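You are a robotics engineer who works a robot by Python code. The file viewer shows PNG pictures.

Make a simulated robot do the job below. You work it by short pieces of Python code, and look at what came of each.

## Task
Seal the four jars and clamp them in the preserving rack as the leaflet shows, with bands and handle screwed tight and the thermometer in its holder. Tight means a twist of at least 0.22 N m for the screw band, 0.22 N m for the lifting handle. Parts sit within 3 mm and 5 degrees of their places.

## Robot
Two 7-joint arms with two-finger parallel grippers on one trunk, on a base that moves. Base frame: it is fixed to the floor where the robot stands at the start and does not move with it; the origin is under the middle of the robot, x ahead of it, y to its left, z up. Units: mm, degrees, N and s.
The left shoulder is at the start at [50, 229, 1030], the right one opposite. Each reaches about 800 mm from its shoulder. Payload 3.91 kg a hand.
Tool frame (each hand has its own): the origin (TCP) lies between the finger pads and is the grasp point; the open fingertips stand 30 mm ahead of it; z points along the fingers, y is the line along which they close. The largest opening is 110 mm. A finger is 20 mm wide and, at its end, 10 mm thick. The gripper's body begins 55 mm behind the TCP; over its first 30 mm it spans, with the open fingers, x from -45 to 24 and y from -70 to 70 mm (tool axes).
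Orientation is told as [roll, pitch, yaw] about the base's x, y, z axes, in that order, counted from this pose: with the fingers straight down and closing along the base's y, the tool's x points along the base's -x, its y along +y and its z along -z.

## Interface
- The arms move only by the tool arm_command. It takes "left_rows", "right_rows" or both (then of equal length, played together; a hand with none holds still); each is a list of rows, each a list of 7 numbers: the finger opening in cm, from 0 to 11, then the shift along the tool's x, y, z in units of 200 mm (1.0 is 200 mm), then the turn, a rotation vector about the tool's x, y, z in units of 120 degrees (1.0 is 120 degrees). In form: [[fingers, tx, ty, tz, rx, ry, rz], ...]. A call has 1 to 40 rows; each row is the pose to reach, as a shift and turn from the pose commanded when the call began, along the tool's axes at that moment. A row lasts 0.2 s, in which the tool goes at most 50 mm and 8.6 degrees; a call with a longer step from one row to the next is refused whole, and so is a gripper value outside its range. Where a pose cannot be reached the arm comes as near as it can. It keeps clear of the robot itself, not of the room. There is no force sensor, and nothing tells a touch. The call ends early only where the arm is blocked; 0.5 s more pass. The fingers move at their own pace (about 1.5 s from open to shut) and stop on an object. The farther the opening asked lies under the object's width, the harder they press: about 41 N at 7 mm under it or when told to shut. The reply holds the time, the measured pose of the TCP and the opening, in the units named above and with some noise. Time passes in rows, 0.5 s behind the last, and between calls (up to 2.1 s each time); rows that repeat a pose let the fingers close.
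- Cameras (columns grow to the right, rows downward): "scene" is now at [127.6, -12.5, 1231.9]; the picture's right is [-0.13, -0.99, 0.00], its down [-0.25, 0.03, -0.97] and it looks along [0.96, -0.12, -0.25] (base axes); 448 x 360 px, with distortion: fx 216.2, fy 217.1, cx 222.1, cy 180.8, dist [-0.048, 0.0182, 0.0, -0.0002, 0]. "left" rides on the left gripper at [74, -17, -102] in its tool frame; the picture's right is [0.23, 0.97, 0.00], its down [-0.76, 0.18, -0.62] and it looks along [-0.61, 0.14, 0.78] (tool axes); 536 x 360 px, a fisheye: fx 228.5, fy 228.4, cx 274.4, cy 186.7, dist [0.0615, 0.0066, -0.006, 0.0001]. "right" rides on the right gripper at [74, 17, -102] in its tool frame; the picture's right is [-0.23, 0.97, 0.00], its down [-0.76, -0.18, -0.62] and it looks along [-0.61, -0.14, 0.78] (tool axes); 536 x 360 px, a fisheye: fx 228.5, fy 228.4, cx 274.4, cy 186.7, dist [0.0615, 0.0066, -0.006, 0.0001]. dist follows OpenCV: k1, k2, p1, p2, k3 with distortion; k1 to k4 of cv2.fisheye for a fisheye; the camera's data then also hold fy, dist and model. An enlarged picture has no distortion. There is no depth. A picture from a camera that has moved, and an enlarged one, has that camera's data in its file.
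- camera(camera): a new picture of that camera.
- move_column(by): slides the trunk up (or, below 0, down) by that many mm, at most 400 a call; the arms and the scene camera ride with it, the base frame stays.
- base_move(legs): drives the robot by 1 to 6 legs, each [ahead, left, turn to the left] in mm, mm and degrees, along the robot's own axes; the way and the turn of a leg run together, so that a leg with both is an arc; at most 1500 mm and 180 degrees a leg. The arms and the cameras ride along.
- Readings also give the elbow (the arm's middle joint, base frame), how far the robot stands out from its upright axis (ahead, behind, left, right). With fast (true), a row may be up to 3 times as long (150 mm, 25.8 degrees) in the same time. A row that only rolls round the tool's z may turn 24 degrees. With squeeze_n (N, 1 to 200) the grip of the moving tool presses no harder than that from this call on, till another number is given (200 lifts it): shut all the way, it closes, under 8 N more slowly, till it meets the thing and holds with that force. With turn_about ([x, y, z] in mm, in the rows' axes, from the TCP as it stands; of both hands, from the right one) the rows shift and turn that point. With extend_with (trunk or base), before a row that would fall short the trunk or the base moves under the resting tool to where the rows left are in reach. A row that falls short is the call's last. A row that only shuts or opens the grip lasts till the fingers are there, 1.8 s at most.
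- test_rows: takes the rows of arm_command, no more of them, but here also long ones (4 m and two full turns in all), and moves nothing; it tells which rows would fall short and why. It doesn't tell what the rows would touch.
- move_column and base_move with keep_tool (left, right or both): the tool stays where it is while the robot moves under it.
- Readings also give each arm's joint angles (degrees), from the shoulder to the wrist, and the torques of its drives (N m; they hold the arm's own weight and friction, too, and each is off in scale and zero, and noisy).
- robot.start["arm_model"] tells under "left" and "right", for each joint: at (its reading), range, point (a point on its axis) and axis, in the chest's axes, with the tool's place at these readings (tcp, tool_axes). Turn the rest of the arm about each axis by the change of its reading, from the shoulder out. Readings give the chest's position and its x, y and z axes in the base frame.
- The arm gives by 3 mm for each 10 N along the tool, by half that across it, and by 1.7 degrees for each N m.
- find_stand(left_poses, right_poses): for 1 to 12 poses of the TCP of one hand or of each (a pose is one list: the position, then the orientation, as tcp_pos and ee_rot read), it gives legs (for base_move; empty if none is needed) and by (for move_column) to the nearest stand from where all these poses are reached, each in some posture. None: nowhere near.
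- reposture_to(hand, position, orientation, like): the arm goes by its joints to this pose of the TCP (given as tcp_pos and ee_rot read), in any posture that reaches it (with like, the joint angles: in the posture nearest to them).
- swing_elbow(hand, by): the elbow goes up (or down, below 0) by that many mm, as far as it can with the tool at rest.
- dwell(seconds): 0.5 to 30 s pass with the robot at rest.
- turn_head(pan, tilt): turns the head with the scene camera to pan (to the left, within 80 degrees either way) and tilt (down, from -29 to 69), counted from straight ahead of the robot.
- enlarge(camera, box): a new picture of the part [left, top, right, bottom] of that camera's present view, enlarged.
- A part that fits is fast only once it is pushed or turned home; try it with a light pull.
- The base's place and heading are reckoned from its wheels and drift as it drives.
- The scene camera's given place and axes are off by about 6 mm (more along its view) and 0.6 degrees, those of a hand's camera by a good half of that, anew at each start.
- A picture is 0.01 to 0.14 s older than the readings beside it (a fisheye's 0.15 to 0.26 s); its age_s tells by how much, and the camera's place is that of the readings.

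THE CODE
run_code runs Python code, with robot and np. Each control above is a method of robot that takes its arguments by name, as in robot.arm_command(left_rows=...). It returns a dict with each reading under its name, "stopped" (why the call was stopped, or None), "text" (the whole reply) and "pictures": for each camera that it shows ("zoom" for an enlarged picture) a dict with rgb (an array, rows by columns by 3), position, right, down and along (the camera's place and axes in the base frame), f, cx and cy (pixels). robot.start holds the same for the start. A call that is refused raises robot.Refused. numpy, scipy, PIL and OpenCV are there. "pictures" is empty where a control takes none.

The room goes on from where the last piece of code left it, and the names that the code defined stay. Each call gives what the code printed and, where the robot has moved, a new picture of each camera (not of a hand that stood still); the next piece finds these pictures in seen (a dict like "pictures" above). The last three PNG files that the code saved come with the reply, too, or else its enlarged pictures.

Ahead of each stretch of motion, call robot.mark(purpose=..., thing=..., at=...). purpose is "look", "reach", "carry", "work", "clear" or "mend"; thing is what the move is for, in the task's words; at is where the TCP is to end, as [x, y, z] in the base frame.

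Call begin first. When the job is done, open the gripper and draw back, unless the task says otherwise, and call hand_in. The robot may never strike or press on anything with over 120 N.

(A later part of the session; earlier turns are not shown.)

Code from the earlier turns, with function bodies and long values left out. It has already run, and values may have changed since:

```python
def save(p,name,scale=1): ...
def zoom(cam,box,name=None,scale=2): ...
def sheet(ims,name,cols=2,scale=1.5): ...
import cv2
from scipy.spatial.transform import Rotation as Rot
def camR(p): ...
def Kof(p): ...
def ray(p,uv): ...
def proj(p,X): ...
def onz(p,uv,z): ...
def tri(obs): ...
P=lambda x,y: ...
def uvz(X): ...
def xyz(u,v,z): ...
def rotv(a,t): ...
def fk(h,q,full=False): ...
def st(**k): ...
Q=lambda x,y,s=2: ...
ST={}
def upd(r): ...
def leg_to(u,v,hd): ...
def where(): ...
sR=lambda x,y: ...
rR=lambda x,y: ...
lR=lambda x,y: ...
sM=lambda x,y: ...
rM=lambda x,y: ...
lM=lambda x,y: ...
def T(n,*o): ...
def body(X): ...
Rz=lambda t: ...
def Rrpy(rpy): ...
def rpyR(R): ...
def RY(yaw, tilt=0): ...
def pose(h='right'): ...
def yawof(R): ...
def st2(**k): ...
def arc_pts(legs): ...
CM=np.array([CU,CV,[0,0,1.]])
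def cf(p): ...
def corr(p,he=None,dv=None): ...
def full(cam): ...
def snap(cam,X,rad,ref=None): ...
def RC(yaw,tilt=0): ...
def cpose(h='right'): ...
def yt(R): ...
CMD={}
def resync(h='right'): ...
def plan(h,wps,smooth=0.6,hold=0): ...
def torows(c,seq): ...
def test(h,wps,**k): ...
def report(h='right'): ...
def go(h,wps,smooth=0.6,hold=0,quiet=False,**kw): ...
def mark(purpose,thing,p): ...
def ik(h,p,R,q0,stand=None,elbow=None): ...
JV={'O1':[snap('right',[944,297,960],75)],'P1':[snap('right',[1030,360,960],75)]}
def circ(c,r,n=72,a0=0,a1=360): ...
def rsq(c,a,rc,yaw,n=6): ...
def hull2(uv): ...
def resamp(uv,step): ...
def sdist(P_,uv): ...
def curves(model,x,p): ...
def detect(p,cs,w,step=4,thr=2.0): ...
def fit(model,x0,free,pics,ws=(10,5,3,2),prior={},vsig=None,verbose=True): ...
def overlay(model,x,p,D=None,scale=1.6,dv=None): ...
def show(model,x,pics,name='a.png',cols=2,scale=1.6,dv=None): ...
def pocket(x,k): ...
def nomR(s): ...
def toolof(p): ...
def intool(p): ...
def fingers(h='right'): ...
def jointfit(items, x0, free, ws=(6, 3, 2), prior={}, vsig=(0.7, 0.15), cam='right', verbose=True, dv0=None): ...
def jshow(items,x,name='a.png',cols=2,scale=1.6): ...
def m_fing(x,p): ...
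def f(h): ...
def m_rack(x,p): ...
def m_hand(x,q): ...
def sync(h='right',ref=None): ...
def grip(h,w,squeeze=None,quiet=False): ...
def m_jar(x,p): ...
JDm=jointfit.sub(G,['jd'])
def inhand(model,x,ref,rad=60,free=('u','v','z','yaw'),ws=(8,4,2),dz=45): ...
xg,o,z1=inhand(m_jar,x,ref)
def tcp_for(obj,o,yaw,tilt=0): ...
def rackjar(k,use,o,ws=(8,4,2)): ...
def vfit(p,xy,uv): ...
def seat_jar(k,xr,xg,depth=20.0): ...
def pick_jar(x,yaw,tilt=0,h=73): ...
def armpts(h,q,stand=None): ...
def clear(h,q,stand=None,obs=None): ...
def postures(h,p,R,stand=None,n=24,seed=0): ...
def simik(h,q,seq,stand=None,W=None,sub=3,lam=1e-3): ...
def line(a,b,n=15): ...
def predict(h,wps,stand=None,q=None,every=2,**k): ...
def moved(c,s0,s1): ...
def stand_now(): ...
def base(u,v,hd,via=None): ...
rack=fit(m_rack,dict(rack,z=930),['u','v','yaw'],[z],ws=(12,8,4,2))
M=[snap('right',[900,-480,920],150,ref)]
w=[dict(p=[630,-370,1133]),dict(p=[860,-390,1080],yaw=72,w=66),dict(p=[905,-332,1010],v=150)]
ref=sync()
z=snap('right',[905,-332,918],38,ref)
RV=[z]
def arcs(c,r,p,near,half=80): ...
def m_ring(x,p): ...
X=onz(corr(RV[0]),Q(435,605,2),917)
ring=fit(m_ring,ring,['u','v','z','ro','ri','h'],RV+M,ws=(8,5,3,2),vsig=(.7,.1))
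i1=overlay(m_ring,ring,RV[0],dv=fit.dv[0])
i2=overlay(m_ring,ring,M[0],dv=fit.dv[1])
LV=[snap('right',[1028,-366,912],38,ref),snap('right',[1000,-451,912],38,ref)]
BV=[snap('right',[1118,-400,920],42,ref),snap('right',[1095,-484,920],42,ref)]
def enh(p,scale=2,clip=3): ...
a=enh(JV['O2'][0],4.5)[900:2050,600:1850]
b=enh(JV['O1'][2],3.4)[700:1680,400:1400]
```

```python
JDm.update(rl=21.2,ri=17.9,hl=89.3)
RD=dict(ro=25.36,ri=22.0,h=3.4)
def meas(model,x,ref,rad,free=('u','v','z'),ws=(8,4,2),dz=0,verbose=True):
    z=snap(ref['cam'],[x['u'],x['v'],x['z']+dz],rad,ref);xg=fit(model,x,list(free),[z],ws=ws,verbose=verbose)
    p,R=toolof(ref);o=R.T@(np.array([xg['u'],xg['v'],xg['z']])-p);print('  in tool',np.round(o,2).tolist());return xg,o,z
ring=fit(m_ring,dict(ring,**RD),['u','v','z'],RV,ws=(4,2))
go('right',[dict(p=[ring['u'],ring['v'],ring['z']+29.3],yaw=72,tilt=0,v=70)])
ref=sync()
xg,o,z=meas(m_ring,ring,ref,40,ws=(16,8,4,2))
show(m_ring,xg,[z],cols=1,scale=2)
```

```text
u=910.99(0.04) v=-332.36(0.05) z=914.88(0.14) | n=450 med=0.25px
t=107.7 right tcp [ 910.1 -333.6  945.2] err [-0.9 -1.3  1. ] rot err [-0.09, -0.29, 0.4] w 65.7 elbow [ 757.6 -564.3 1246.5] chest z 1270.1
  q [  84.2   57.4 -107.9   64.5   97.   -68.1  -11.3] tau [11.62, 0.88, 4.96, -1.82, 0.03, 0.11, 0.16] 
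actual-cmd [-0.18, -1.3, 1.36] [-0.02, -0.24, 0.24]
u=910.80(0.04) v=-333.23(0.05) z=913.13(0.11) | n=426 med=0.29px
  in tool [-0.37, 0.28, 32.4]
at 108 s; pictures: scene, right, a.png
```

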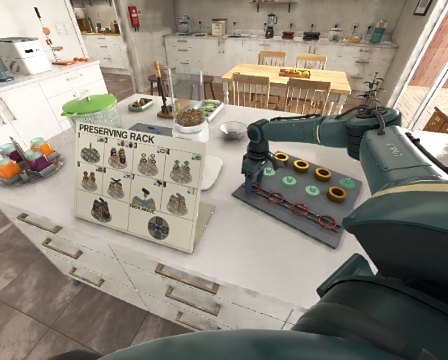

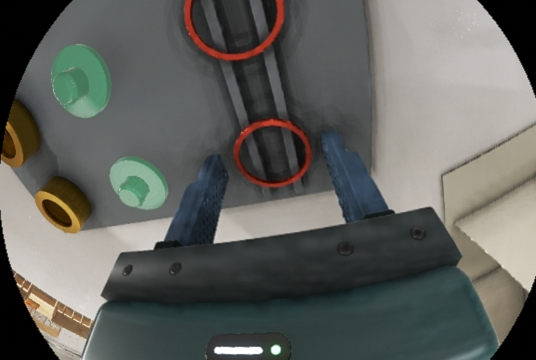

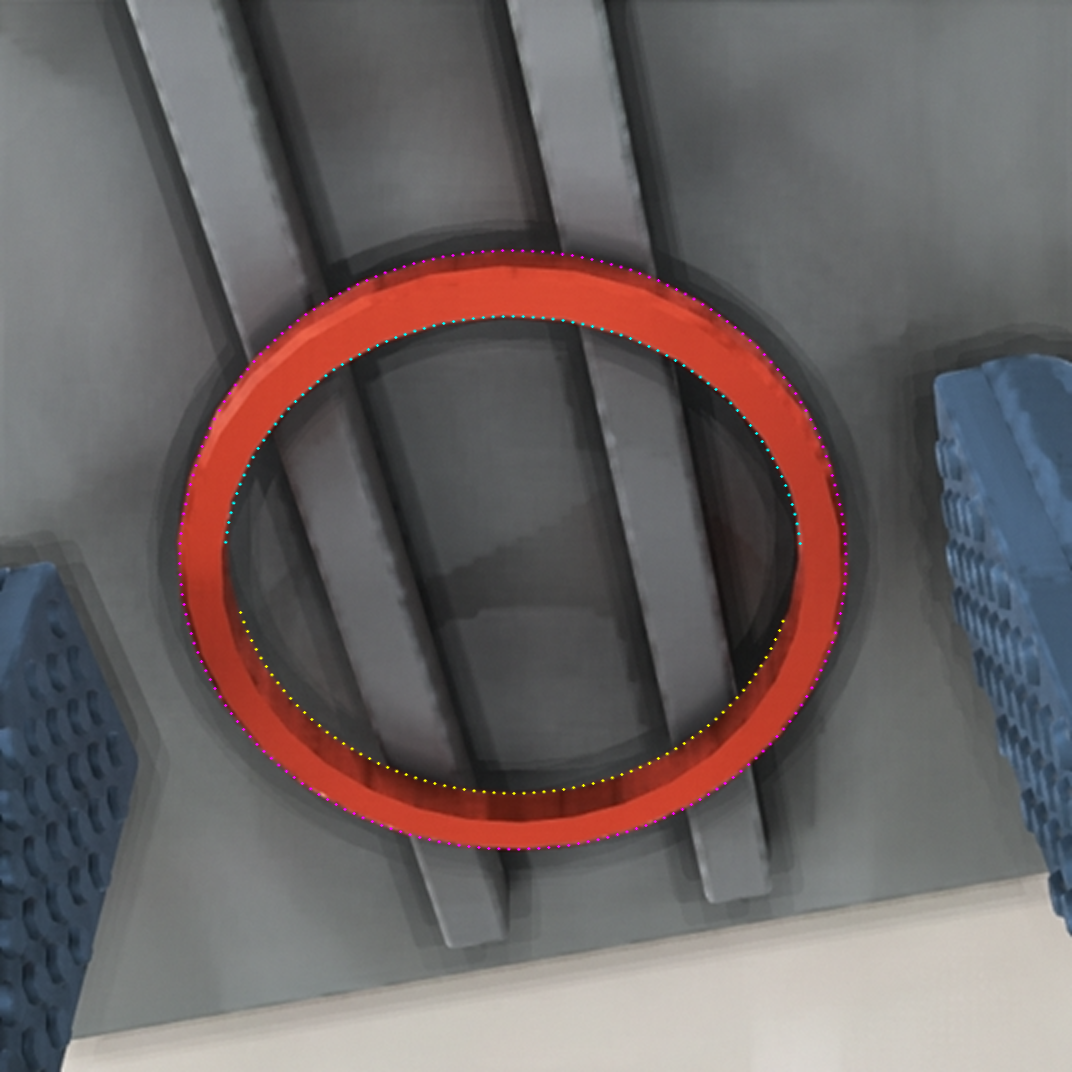

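```python
go('right',[dict(p=CMD['right']['p']+CMD['right']['R']@[-0.3,0.3,3.0],v=20)],smooth=0.2)
grip('right',46.5)
ref=sync()
xg,o,z=meas(m_ring,xg,ref,40,ws=(10,6,4,2))
show(m_ring,xg,[z],cols=1,scale=2)
```

```text
t=108.5 right tcp [ 909.8 -333.   941.6] err [-0.8  0.3 -0.9] rot err [-0.14, -0.27, 0.16] w 65.7 elbow [ 755.9 -569.  1243.1] chest z 1270.1
  q [  83.8   57.1 -107.8   64.2   97.   -67.8  -11.3] tau [10.88, 1.45, 4.92, -1.8, 0.08, 0.09, 0.11] 
t=109.6 right tcp [ 910.  -333.1  941.5] err [-0.7  0.1 -1. ] rot err [-0.14, -0.27, 0.16] w 49.9 elbow [ 755.9 -569.  1243.1] chest z 1270.1
  q [  83.8   57.1 -107.8   64.2   97.   -67.8  -11.3] tau [11.4, 1.15, 4.73, -1.78, 0.05, 0.04, 0.14] 
actual-cmd [0.38, 1.64, 0.2] [-0.06, -0.21, 0.03]
u=912.35(0.11) v=-330.93(0.18) z=909.34(0.28) | n=108 med=0.67px
  in tool [-1.05, -0.93, 33.4]
at 110 s; pictures: scene, right, a.png
```

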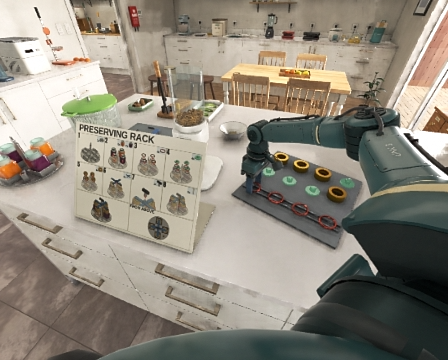

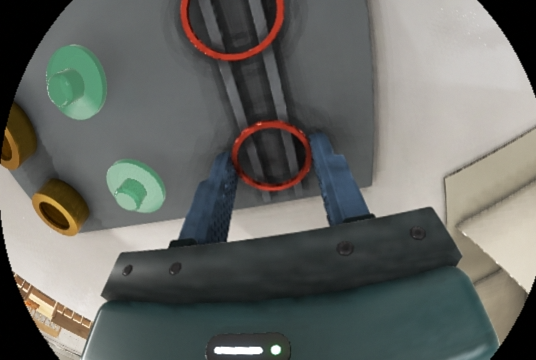

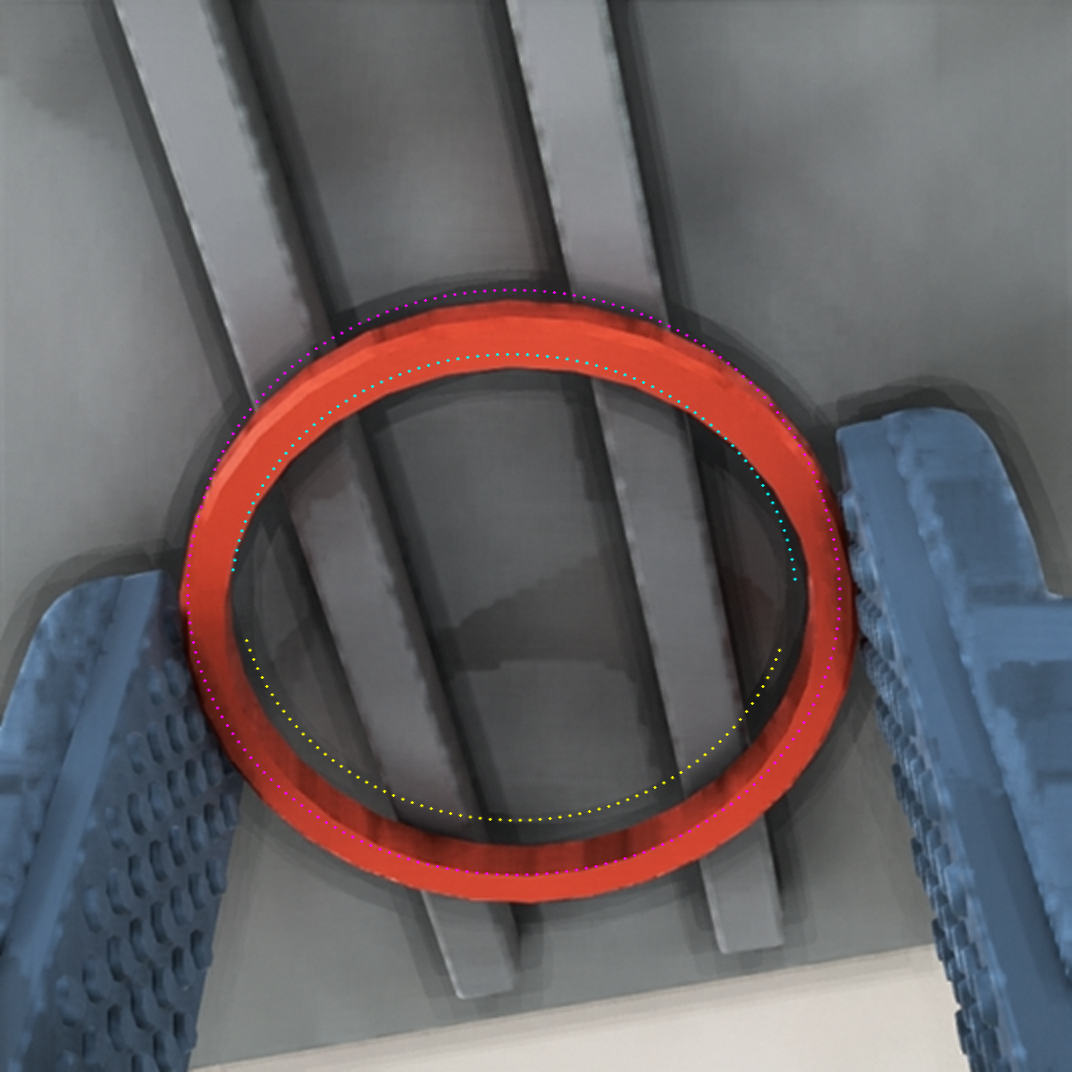

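```python
RED=[-0.6,0.3,0.3]
def m_ring(x,p):
    c0=[x['u'],x['v'],x['z']];c1=[x['u'],x['v'],x['z']+x['h']]
    fs=[np.vstack([circ(c0,x['ro']),circ(c1,x['ro'])]),arcs(c1,x['ri'],p,True),arcs(c0,x['ri'],p,False)]
    if 'rx' in x:
        R=Rot.from_rotvec(np.radians([x['rx'],x['ry'],0])).as_matrix();fs=[(f-c0)@R.T+c0 for f in fs]
    return [dict(X=fs[0],hull=True,thr=8,kind=RED),dict(X=fs[1],thr=8,col=(0,255,255),kind=RED),dict(X=fs[2],thr=8,col=(255,255,0),kind=RED)]
xg,o,z=meas(m_ring,xg,ref,40,ws=(20,10,4,2))
x2=fit(m_ring,dict(xg,rx=0,ry=0),['u','v','z','rx','ry','h','ri'],[z],ws=(3,2))
i1=overlay(m_ring,xg,z)
mark('carry','rubber ring to the far jar',[802,576,1026])
c=CMD['right']['p']
w=[dict(p=[c[0],c[1],1000],v=90),dict(p=[850,-385,1085]),dict(p=[640,-360,1130],yaw=60),dict(p=[610,-250,1130],yaw=50)]
predict('right',w);go('right',w)
ref=sync();p,R=toolof(ref);c=p+R@o
xg,o2,z=meas(m_ring,dict(xg,u=c[0],v=c[1],z=c[2]),ref,40,ws=(10,4,2))
x2=fit(m_ring,dict(xg,rx=0,ry=0),['u','v','z','rx','ry'],[z],ws=(3,2))
sheet([i1,overlay(m_ring,xg,z)],'a.png',scale=1)
```

```text
u=911.16(0.04) v=-331.92(0.05) z=914.93(0.10) | n=442 med=0.37px
  in tool [0.24, -0.12, 27.8]
u=911.03(0.07) v=-332.10(0.11) z=915.35(0.28) rx=-0.70(0.21) ry=-0.20(0.18) h=3.34(0.16) ri=22.02(0.07) | n=436 med=0.17px
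rows 18 min clearance [62 79] at row [10  0] max err 0.0 end q [106.1  47.2 -99.7 114.9 100.8 -87.5  71.1] end clear [ 79 217]
t=113.6 right tcp [ 610.1 -251.5 1129.2] err [ 0.1 -1.5 -0.8] rot err [-0.16, 0.52, 0.1] w 49.9 elbow [ 749.3 -518.6 1332.3] chest z 1272.0
  q [ 106.2   47.3 -100.3  114.6  101.2  -87.    70.5] tau [9.48, -0.57, 6.16, -1.85, 0.02, 0.13, 0.06] 
actual-cmd [0.83, -0.29, -1.31] [-0.28, 0.34, 0.2]
u=610.82(0.06) v=-250.52(0.05) z=1100.57(0.13) | n=380 med=0.44px
  in tool [-0.01, -0.18, 28.12]
u=610.51(0.11) v=-250.72(0.07) z=1101.22(0.22) rx=-0.73(0.25) ry=0.37(0.23) | n=385 med=0.34px
at 114 s; pictures: scene, right, a.png
```

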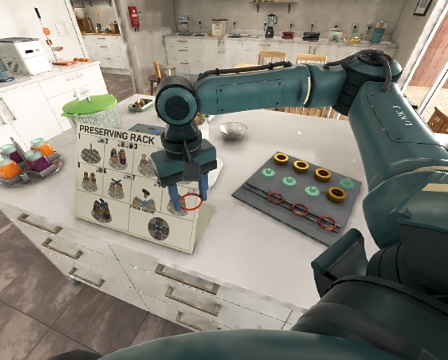

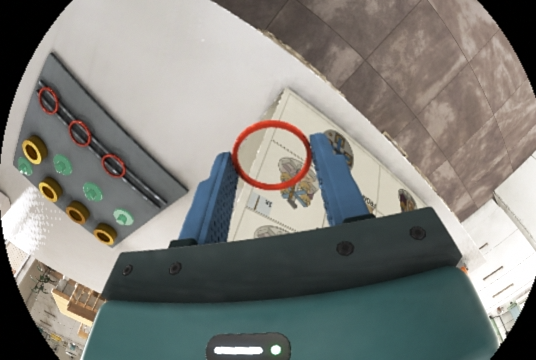

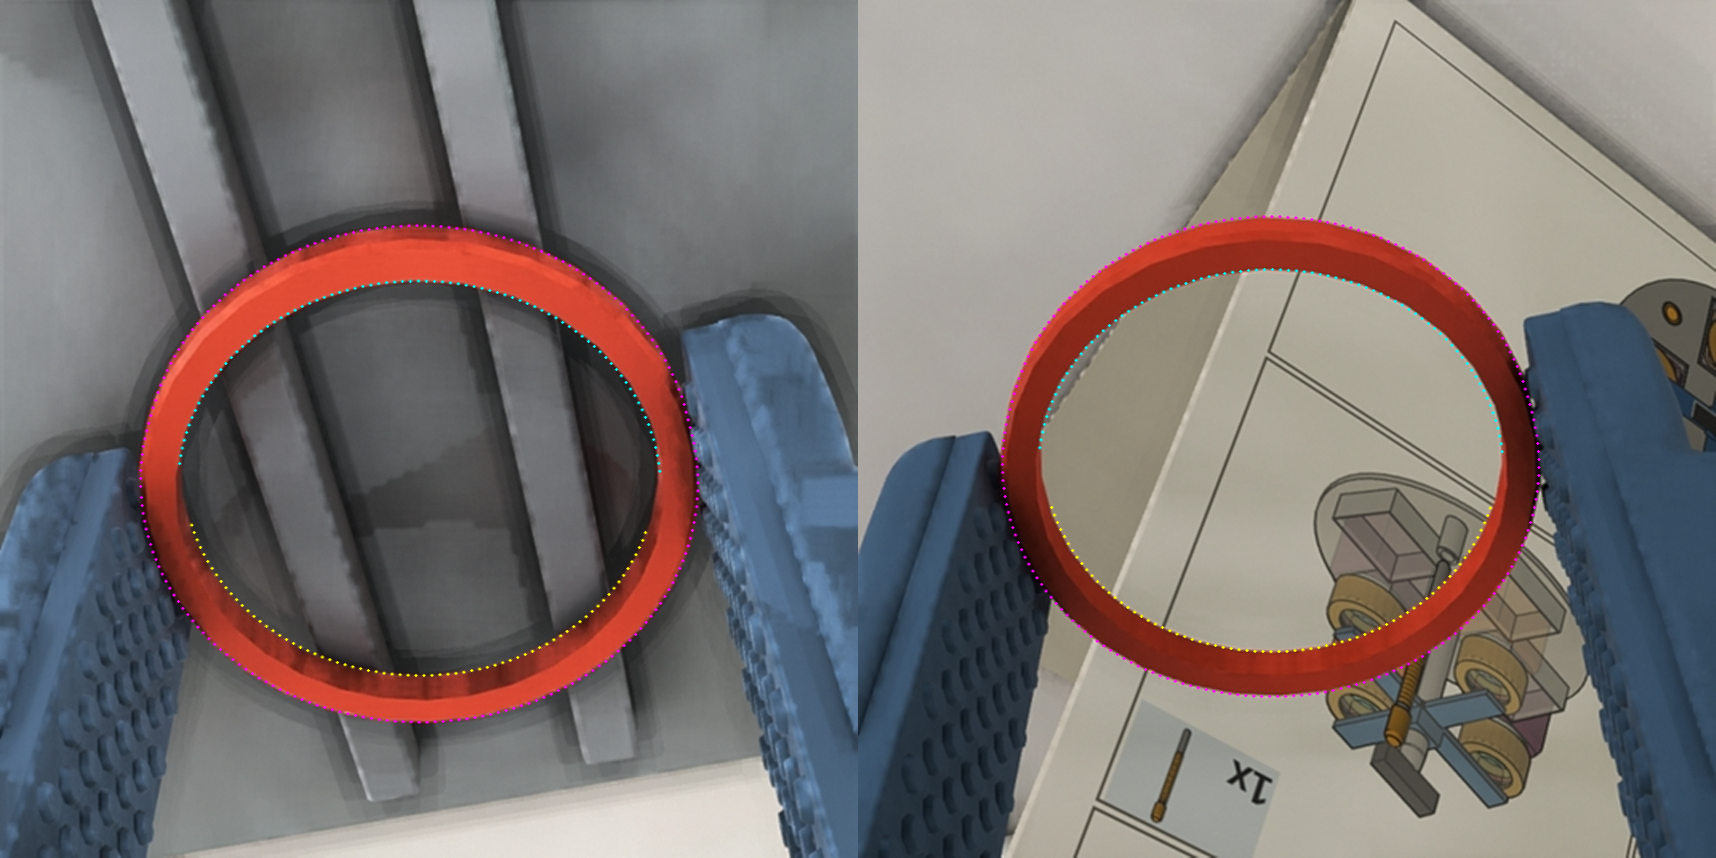

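```python
o=o2
base(238,290,55)
ref=sync()
def locate(ref,ws=(24,14,8,4,2)):
    z=snap('right',[rack['u'],rack['v'],950],140,ref);z['use']='RNLF'
    xr=fit(m_rack,dict(rack),['u','v','yaw'],[z],ws=ws);return xr,z
xr,z=locate(ref)
show(m_rack,xr,[z],cols=1,scale=2)
```

```text
legs [[633.2, 440.2, 0.2]] max u 238.0
stand [233.4 275.   54.3] (array([230.4, 273.3]), 54.3) None
actual-cmd [0.21, -1.24, 1.36] [0.08, 0.1, 0.08]
u=719.67(0.14) v=577.33(0.14) yaw=1.00(0.13) | n=231 med=0.34px
at 118 s; pictures: scene, right, left, a.png
```

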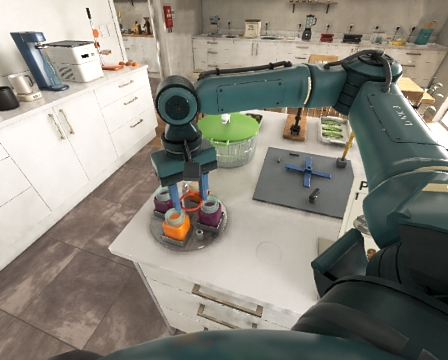

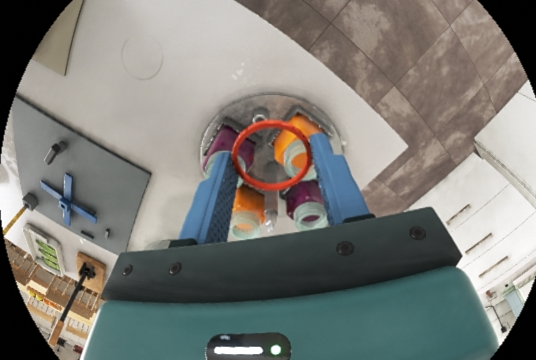

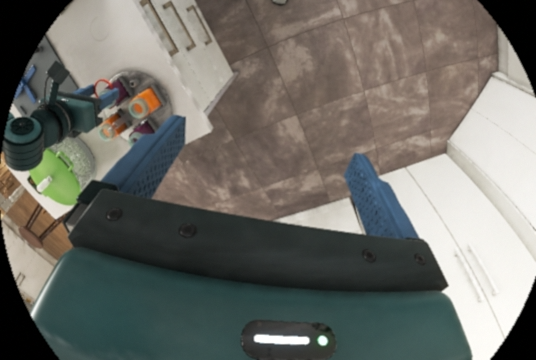

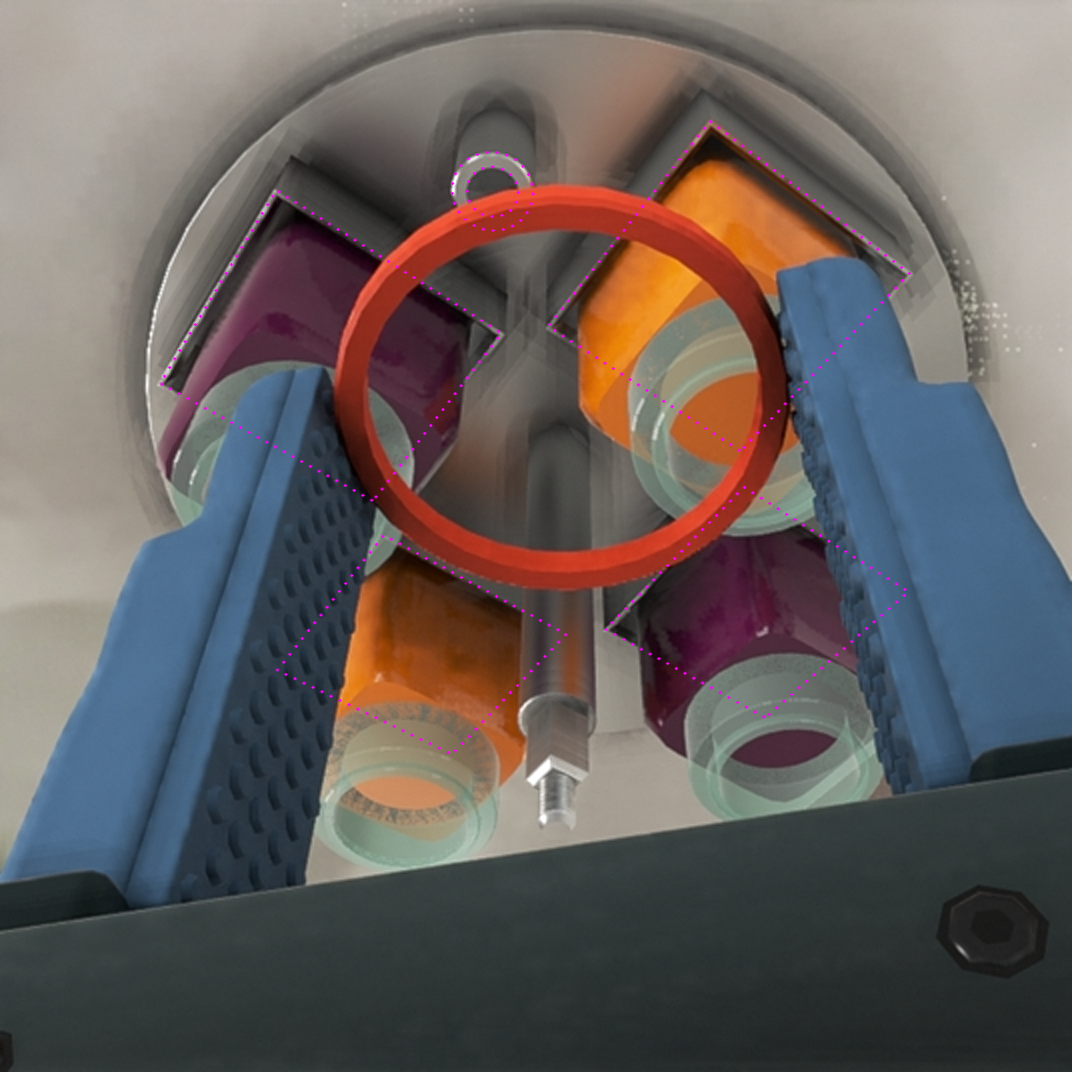

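```python
OFF=np.zeros(3);HD=10.0
def uvz(X): return np.asarray(X,float)@CM.T+OFF
def xyz(u,v,z): return CM.T@(np.array([u,v,z],float)-OFF)
def cf(p):
    q=dict(p);q['position']=uvz(p['position'])
    for k in('right','down','along'): q[k]=CM@np.asarray(p[k],float)
    return q
def cpose(h='right'):
    p,R=pose(h);return uvz(p),CM@R
def mark(purpose,thing,p): robot.mark(purpose=purpose,thing=thing,at=[round(float(a),1) for a in xyz(*p)])
def chest(stand=None):
    if stand is None: return uvz(ST['chest position']),CM@np.array(ST['chest axes']).T
    return np.array([stand[0],stand[1],stand[3] if len(stand)>3 else 1273]),Rz(stand[2])
def stand_now():
    c,Ax=chest();return [c[0],c[1],float(np.degrees(np.arctan2(Ax[1,0],Ax[0,0])))]
def st4(stand):
    if stand is not None: return stand
    return stand_now()+[ST['chest position'][2]]
_ik,_armpts,_simik=ik,armpts,simik
def ik(h,p,R,q0,stand=None,elbow=None): return _ik(h,p,R,q0,st4(stand),elbow)
def armpts(h,q,stand=None): return _armpts(h,q,st4(stand))
def simik(h,q,seq,stand=None,**k): return _simik(h,q,seq,st4(stand),**k)
def leg(s0,s1):
    th=np.radians(s1[2]-s0[2]);d=(Rz(-s0[2])@[s1[0]-s0[0],s1[1]-s0[1],0])[:2]
    if abs(th)>1e-4: d=np.linalg.solve(np.array([[np.sin(th),-(1-np.cos(th))],[1-np.cos(th),np.sin(th)]])/th,d)
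    return [float(d[0]),float(d[1]),float(np.degrees(th))]
def base(u,v,hd,via=()):
    s0=stand_now();pts=[s0]+list(via)+[(u,v,hd)];legs=[leg(a,b) for a,b in zip(pts[:-1],pts[1:])]
    r=upd(robot.base_move(legs=legs));s1=stand_now()
    for h in CMD: CMD[h]=moved(CMD[h],s0,s1)
    print('stand',np.array(s1),r['stopped'] or '')
    if r['stopped']: print(r['text']);raise RuntimeError('base stopped')
def reframe(seen_,true_):
    global CM,OFF
    R=Rz(true_[2]-seen_[2]);tt=np.array([true_[0],true_[1],0])-R@[seen_[0],seen_[1],0]
    CM=R@CM;OFF=R@OFF+tt
    for h in CMD: CMD[h]=moved(CMD[h],seen_,true_)
    print('reframed by',np.round(np.array(true_)-seen_,2).tolist(),'stand',np.array(stand_now()))
def anchor(xr): reframe([xr['u'],xr['v'],xr['yaw']],[rack['u'],rack['v'],rack['yaw']])
anchor(xr)
JOFF=dict(F=[.3,.3],L=[-.3,.8],N=[1.3,-.5],R=[-.1,.7])
JZ=908.3;SEAT=JZ+86.45
def jarxy(k): return pocket(rack,k)+JOFF[k]
mark('carry','rubber ring to the far jar',[*jarxy('F'),1024])
tp=tcp_for([*jarxy('F'),SEAT+13],o,50)
w=[dict(p=[tp[0]-10,tp[1]-25,1115],yaw=50,tilt=0),dict(p=[tp[0],tp[1],1070],v=150),dict(p=tp,v=70)]
predict('right',w);go('right',w)
ref=sync();p,R=toolof(ref);c=p+R@o
xg,o2,z=meas(m_ring,dict(xg,u=c[0],v=c[1],z=c[2]),ref,45,ws=(10,4,2),dz=-8)
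xj=dict(JDm,u=jarxy('F')[0],v=jarxy('F')[1],z=JZ,yaw=rack['yaw'])
show(lambda x,p:m_ring(xg,p)+m_jar(xj,p),{},[z],cols=1,scale=2)
```

```text
reframed by [8.53, -2.33, -0.45] stand [239.6 276.5  53.8]
rows 12 min clearance [ 84 262] at row [10  2] max err 0.0 end q [  92.6   37.9 -103.8   68.    96.5  -79.5   33. ] end clear [ 84 320]
t=120.7 right tcp [ 802.   575.2 1035.3] err [-0.3 -1.  -0.6] rot err [-0.13, -0.15, -0.05] w 49.9 elbow [ 747.1  288.3 1276.5] chest z 1275.1
  q [  91.6   37.9 -102.9   67.7   95.7  -79.7   33. ] tau [14.23, 0.15, 5.56, -1.69, 0.04, 0.19, 0.18] 
actual-cmd [0.96, -0.13, -0.82] [-0.05, -0.08, -0.13]
u=803.30(0.08) v=575.73(0.06) z=1007.25(0.14) | n=307 med=0.38px
  in tool [0.16, -0.17, 27.8]
at 121 s; pictures: scene, right, a.png
```

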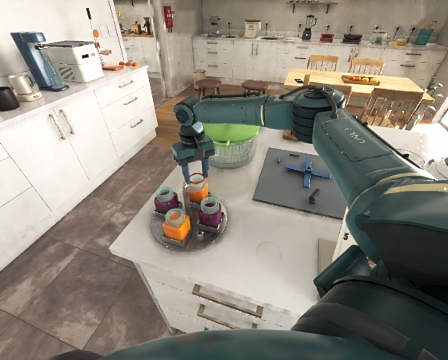

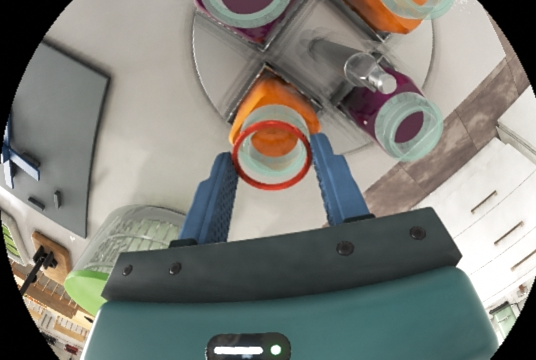

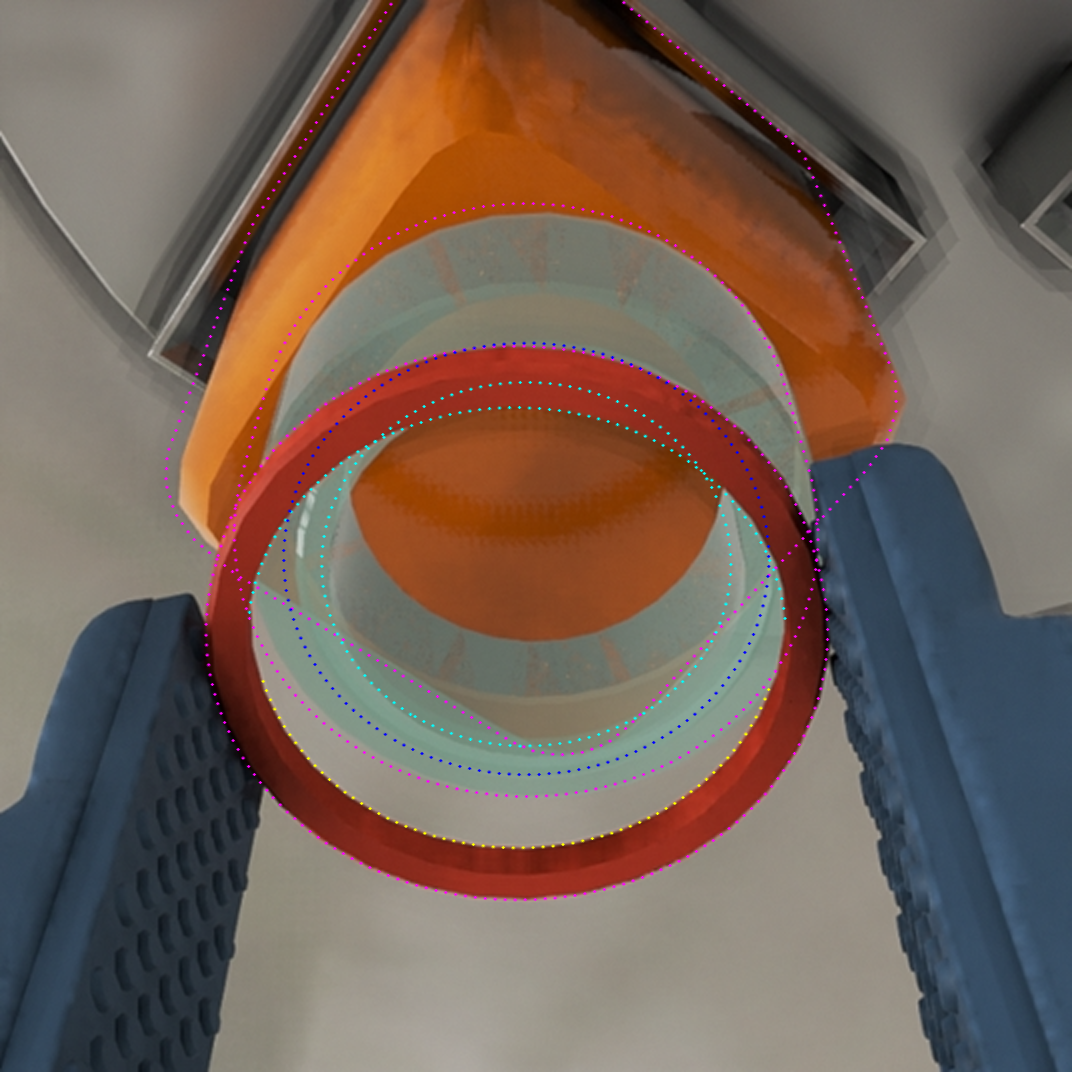

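```python
_detect=detect
def detect(p,cs,w,step=4,thr=2.0):
    out=_detect(p,cs,w,step,thr)
    for i,f in enumerate(cs):
        for nm in f.get('mask',()):
            m=getmask(p,nm)
            if len(out[i]): out[i]=out[i][~m[np.round(out[i][:,1]).astype(int).clip(0,m.shape[0]-1),np.round(out[i][:,0]).astype(int).clip(0,m.shape[1]-1)]]
    return out
def getmask(p,nm):
    if '_m'+nm not in p:
        hsv=cv2.cvtColor(cv2.GaussianBlur(np.asarray(p['rgb']).astype(np.uint8),(3,3),0),cv2.COLOR_RGB2HSV).astype(int);H,S_,V_=hsv[...,0],hsv[...,1],hsv[...,2]
        m=dict(red=((H<7)|(H>174))&(S_>130),blue=(H>98)&(H<115)&(S_>70),gold=(H>15)&(H<28)&(S_>150),green=(H>62)&(H<85)&(S_>85))[nm]
        m=cv2.morphologyEx(m.astype(np.uint8),cv2.MORPH_OPEN,np.ones((3,3),np.uint8))
        p['_m'+nm]=cv2.dilate(m,np.ones((9,9),np.uint8))>0
    return p['_m'+nm]
def m_neck(x,p):
    c=lambda z:[x['u'],x['v'],x['z']+z];mk=p.get('masks',('red','blue'))
    neck=np.vstack([circ(c(x['hb']),x['rn']),circ(c(x['hn']),x['rn'])])
    fs=[dict(X=neck,hull=True,thr=4,mask=mk)]
    if p.get('bore',True): fs+=[dict(X=arcs(c(x['hb']),x['ri'],p,False,65),thr=4,mask=mk,col=(0,255,255))]
    fs+=[dict(X=circ(c(x['hl']),x['rl']),col=(0,0,255),kind='none')]
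    return fs
xn=fit(m_neck,xj,['u','v','z'],[z],ws=(10,5,3,2))
xn2=fit(m_neck,xn,['u','v','z','ri'],[z],ws=(3,2))
zr=snap('right',[760,576,930],110,ref);zr['use']='RNLF'
xr=fit(m_rack,rack,['u','v','z','yaw'],[zr],ws=(8,4,2))
xn3=fit(m_neck,dict(xn2,z=xr['z']-21.8),['u','v','ri'],[z],ws=(3,2))
print('ring - neck',[np.round([xg['u']-a['u'],xg['v']-a['v'],xg['z']-a['z']-a['hn']],2).tolist() for a in(xn,xn2,xn3)])
sheet([overlay(lambda x,p:m_ring(xg,p)+m_neck(xn2,p),{},z),overlay(m_rack,xr,zr)],'a.png',scale=1)
```

```text
u=802.93(0.10) v=577.63(0.07) z=906.53(0.26) | n=198 med=0.33px
u=803.02(0.09) v=577.65(0.07) z=906.18(0.22) ri=18.28(0.09) | n=200 med=0.20px
u=728.93(0.10) v=576.11(0.10) z=927.73(0.34) yaw=0.33(0.08) | n=300 med=0.41px
u=803.10(0.05) v=577.70(0.05) ri=18.32(0.08) | n=200 med=0.20px
ring - neck [[0.37, -1.9, 14.27], [0.29, -1.92, 14.62], [0.2, -1.97, 14.86]]
at 121 s; pictures: a.png
```

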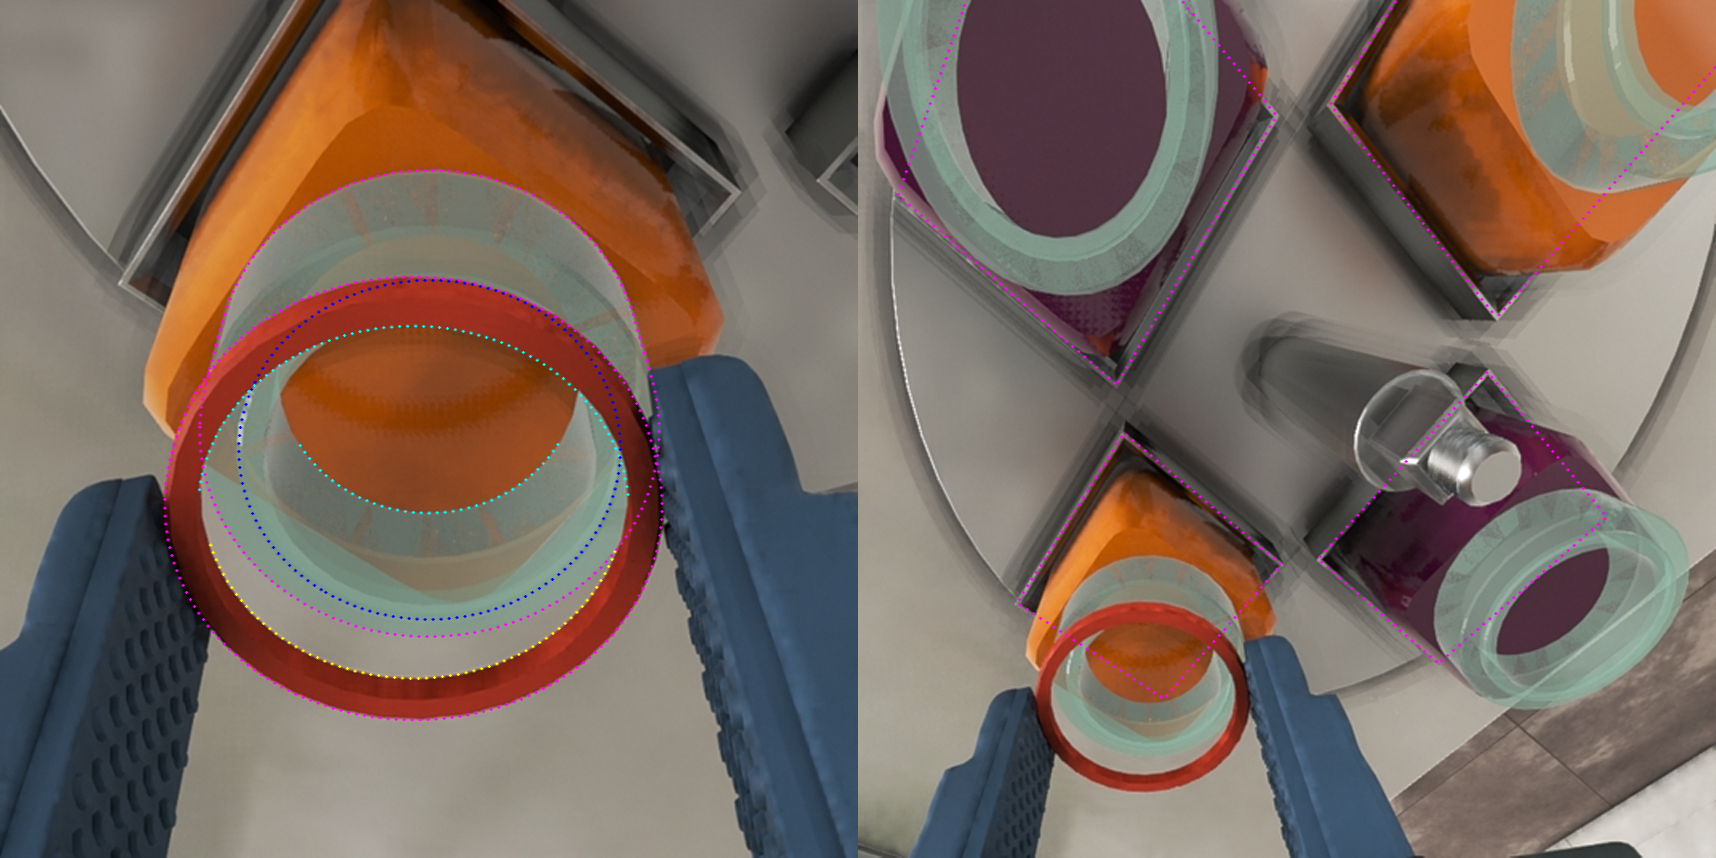

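```python
JDm['ri']=18.3;xn=xn2
def ringneck(xg,xn,o,ws=(8,4,2)):
    ref=sync();p,R=toolof(ref);c=p+R@o
    xg,o2,z=meas(m_ring,dict(xg,u=c[0],v=c[1],z=c[2]),ref,42,ws=(10,4,2),dz=-6)
    xn=fit(m_neck,xn,['u','v','z'],[z],ws=ws)
    d=np.array([xg['u']-xn['u'],xg['v']-xn['v'],xg['z']-xn['z']-xn['hn']]);print('ring - seat',np.round(d,2).tolist())
    show(lambda x,p:m_ring(xg,p)+m_neck(xn,p),{},[z],cols=1,scale=1.8);return xg,xn,o2,d
d=np.array([.3,-1.92,14.6])
go('right',[dict(p=CMD['right']['p']-d+[0,0,4.8],v=20)],smooth=0.3)
xg,xn,o,d=ringneck(xg,xn,o)
```

```text
t=121.8 right tcp [ 802.3  579.  1026.7] err [-0.7  1.1  1.5] rot err [-0.14, -0.15, 0.08] w 49.9 elbow [ 745.8  290.3 1273.1] chest z 1275.2
  q [  90.6   37.2 -102.8   66.8   95.3  -78.8   32.9] tau [13.35, -0.06, 5.0, -1.5, 0.1, 0.2, 0.12] 
actual-cmd [-0.78, 1.7, 0.03] [-0.1, -0.23, 0.05]
u=802.23(0.06) v=579.31(0.05) z=997.57(0.13) | n=381 med=0.40px
  in tool [0.23, -0.13, 27.71]
u=802.64(0.08) v=578.95(0.06) z=907.23(0.22) | n=173 med=0.20px
ring - seat [-0.41, 0.36, 3.89]
at 122 s; pictures: scene, right, a.png
```

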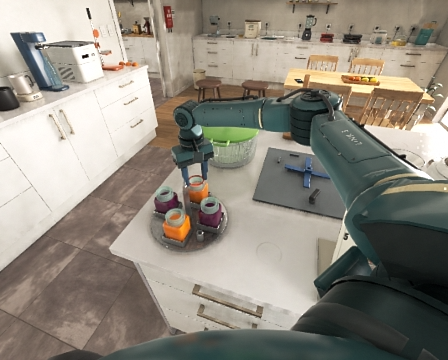

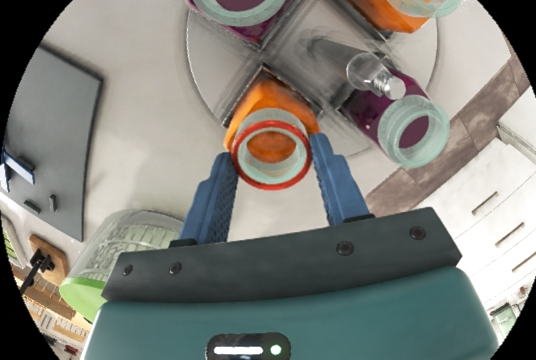

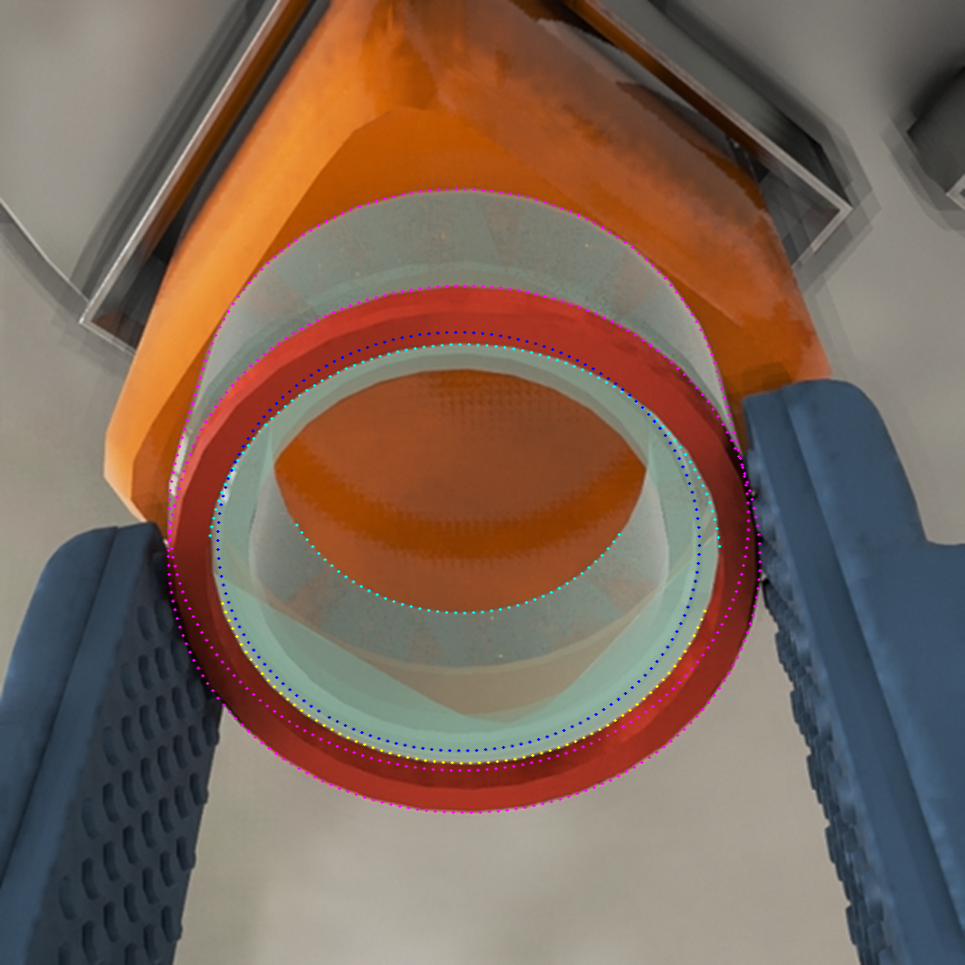

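```python
go('right',[dict(p=CMD['right']['p']-d+[0,0,0.6],v=12)],smooth=0.2)
xg,xn,o,d=ringneck(xg,xn,o)
```

```text
t=122.6 right tcp [ 802.4  578.8 1026.9] err [-0.2 -0.5  4.9] rot err [0.13, 0.29, 0.13] w 49.9 elbow [ 745.2  287.  1272.8] chest z 1274.1
  q [  90.4   37.4 -102.5   66.6   95.5  -78.6   32.5] tau [10.95, 0.66, 3.79, -1.17, 0.1, 0.06, 0.13] 
actual-cmd [0.05, -0.65, 4.59] [0.26, 0.33, 0.04]
u=802.51(0.06) v=578.51(0.05) z=998.75(0.13) | n=384 med=0.39px
  in tool [0.18, -0.17, 27.83]
u=802.89(0.09) v=577.87(0.07) z=908.77(0.25) | n=174 med=0.34px
ring - seat [-0.38, 0.65, 3.53]
at 123 s; pictures: scene, a.png
```

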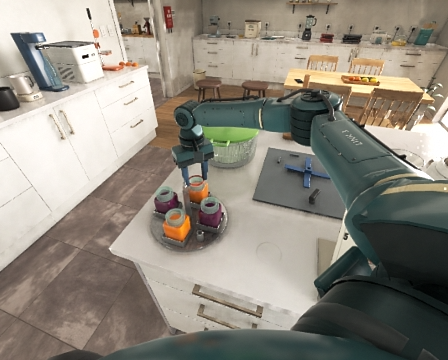

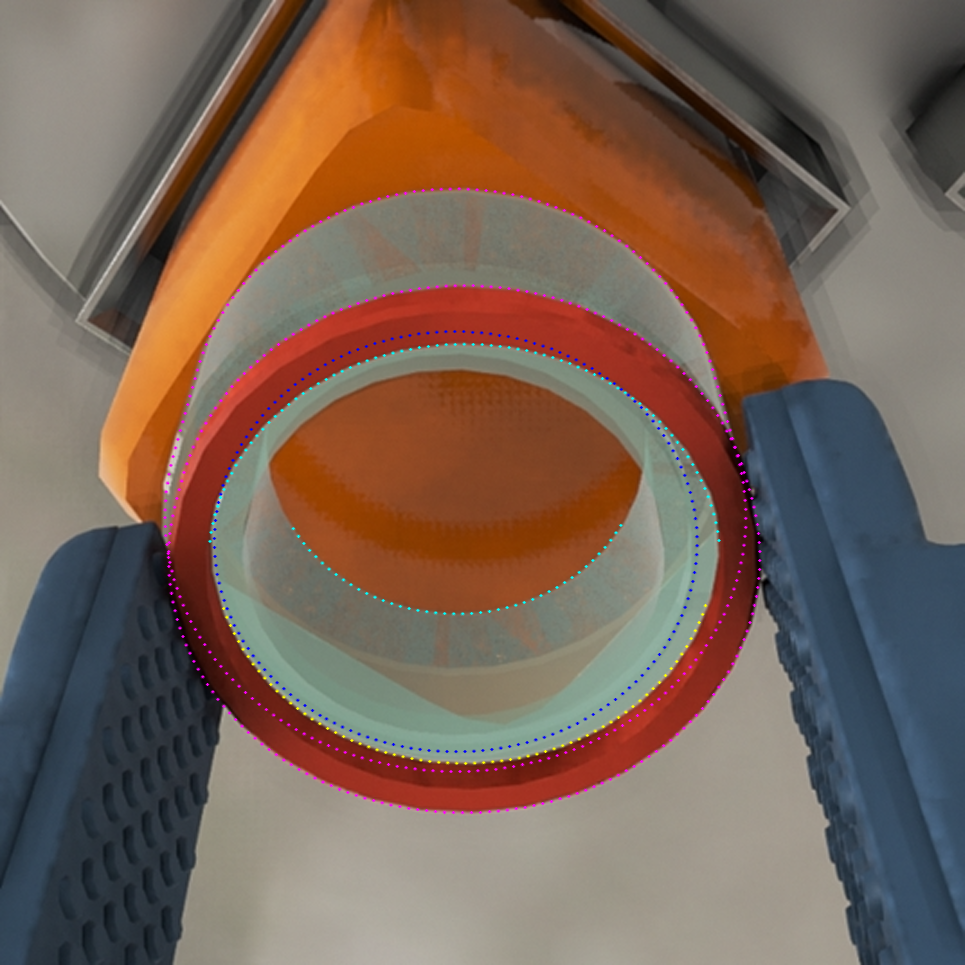

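```python
go('right',[dict(p=CMD['right']['p']+[0.2,-0.35,3.0],v=12)],smooth=0.2)
xg,xn,o,d=ringneck(xg,xn,o)
s=snap('scene',[xg['u'],xg['v'],xg['z']],40);save(s,'b.png',2)
```

```text
t=123.3 right tcp [ 802.9  577.5 1025.9] err [ 0.1 -0.7 -3.7] rot err [-0.2, 0.04, -0.0] w 49.9 elbow [ 744.3  284.9 1272.6] chest z 1274.0
  q [  90.5   37.2 -102.7   66.4   95.3  -79.    32.5] tau [13.39, 0.56, 4.41, -1.94, -0.02, 0.0, 0.1] 
actual-cmd [-0.15, 0.06, -3.32] [-0.26, 0.02, -0.05]
u=802.74(0.07) v=578.01(0.05) z=998.34(0.13) | n=380 med=0.38px
  in tool [0.13, -0.17, 27.91]
u=802.85(0.09) v=577.09(0.06) z=908.25(0.23) | n=176 med=0.27px
ring - seat [-0.1, 0.91, 3.65]
at 123 s; pictures: scene, a.png, b.png
```

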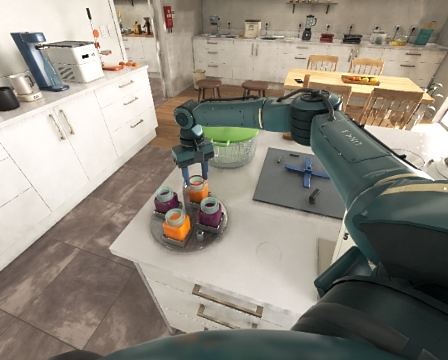

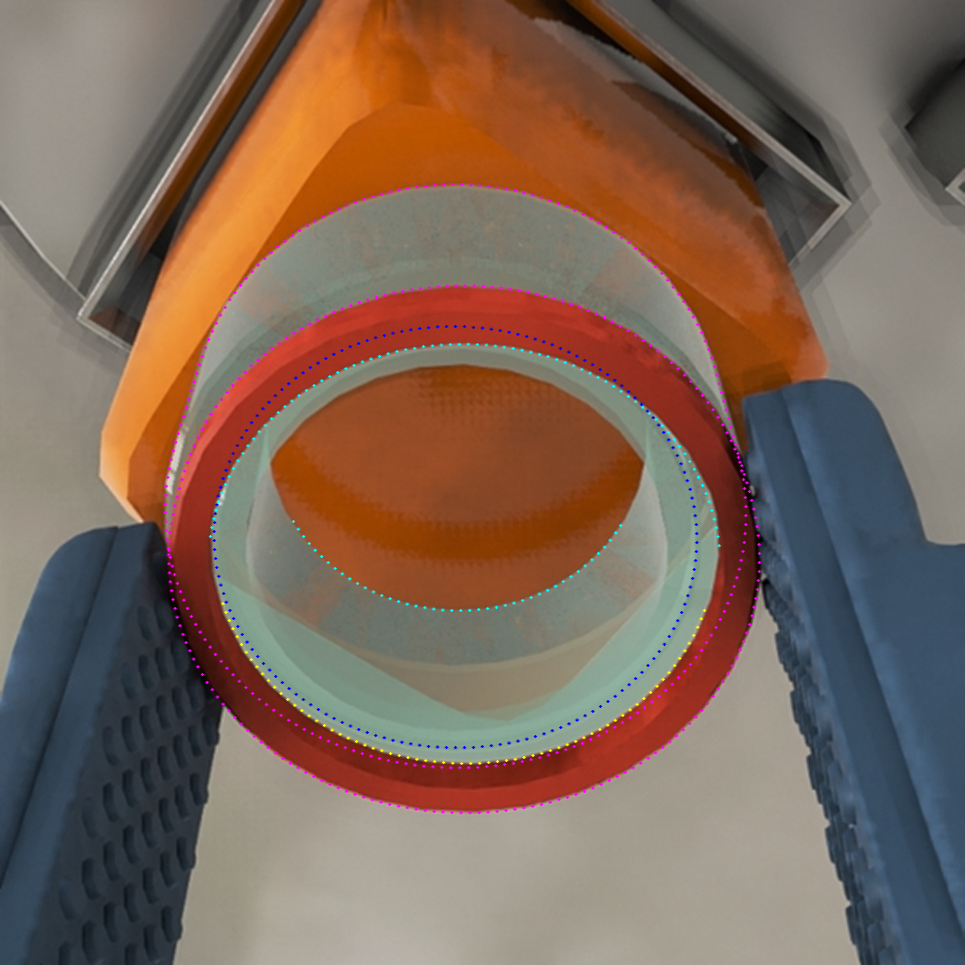

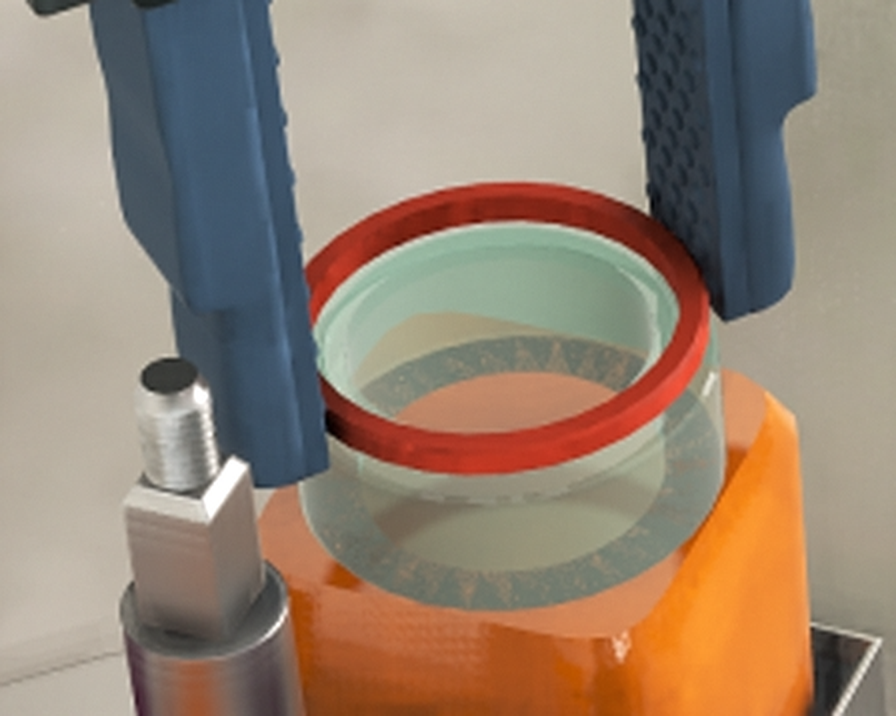

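```python
go('right',[dict(p=CMD['right']['p']+[0.1,-1.0,0.3],v=8)],smooth=0.2)
xg,xn,o,d=ringneck(xg,xn,o)
```

```text
t=123.9 right tcp [ 802.   576.5 1024.9] err [-0.8 -0.8 -1.7] rot err [0.1, 0.05, -0.05] w 49.9 elbow [ 745.1  285.4 1271.6] chest z 1274.1
  q [  90.5   37.7 -102.6   67.1   95.3  -78.8   32.8] tau [12.66, 0.38, 4.56, -1.45, 0.15, -0.15, 0.19] 
actual-cmd [0.63, 0.45, 0.29] [0.21, -0.15, -0.16]
u=803.40(0.06) v=577.58(0.05) z=999.10(0.12) | n=375 med=0.38px
  in tool [0.2, -0.13, 27.75]
u=802.99(0.08) v=577.83(0.07) z=909.08(0.22) | n=160 med=0.15px
ring - seat [0.41, -0.25, 3.57]
at 124 s; pictures: scene, a.png
```

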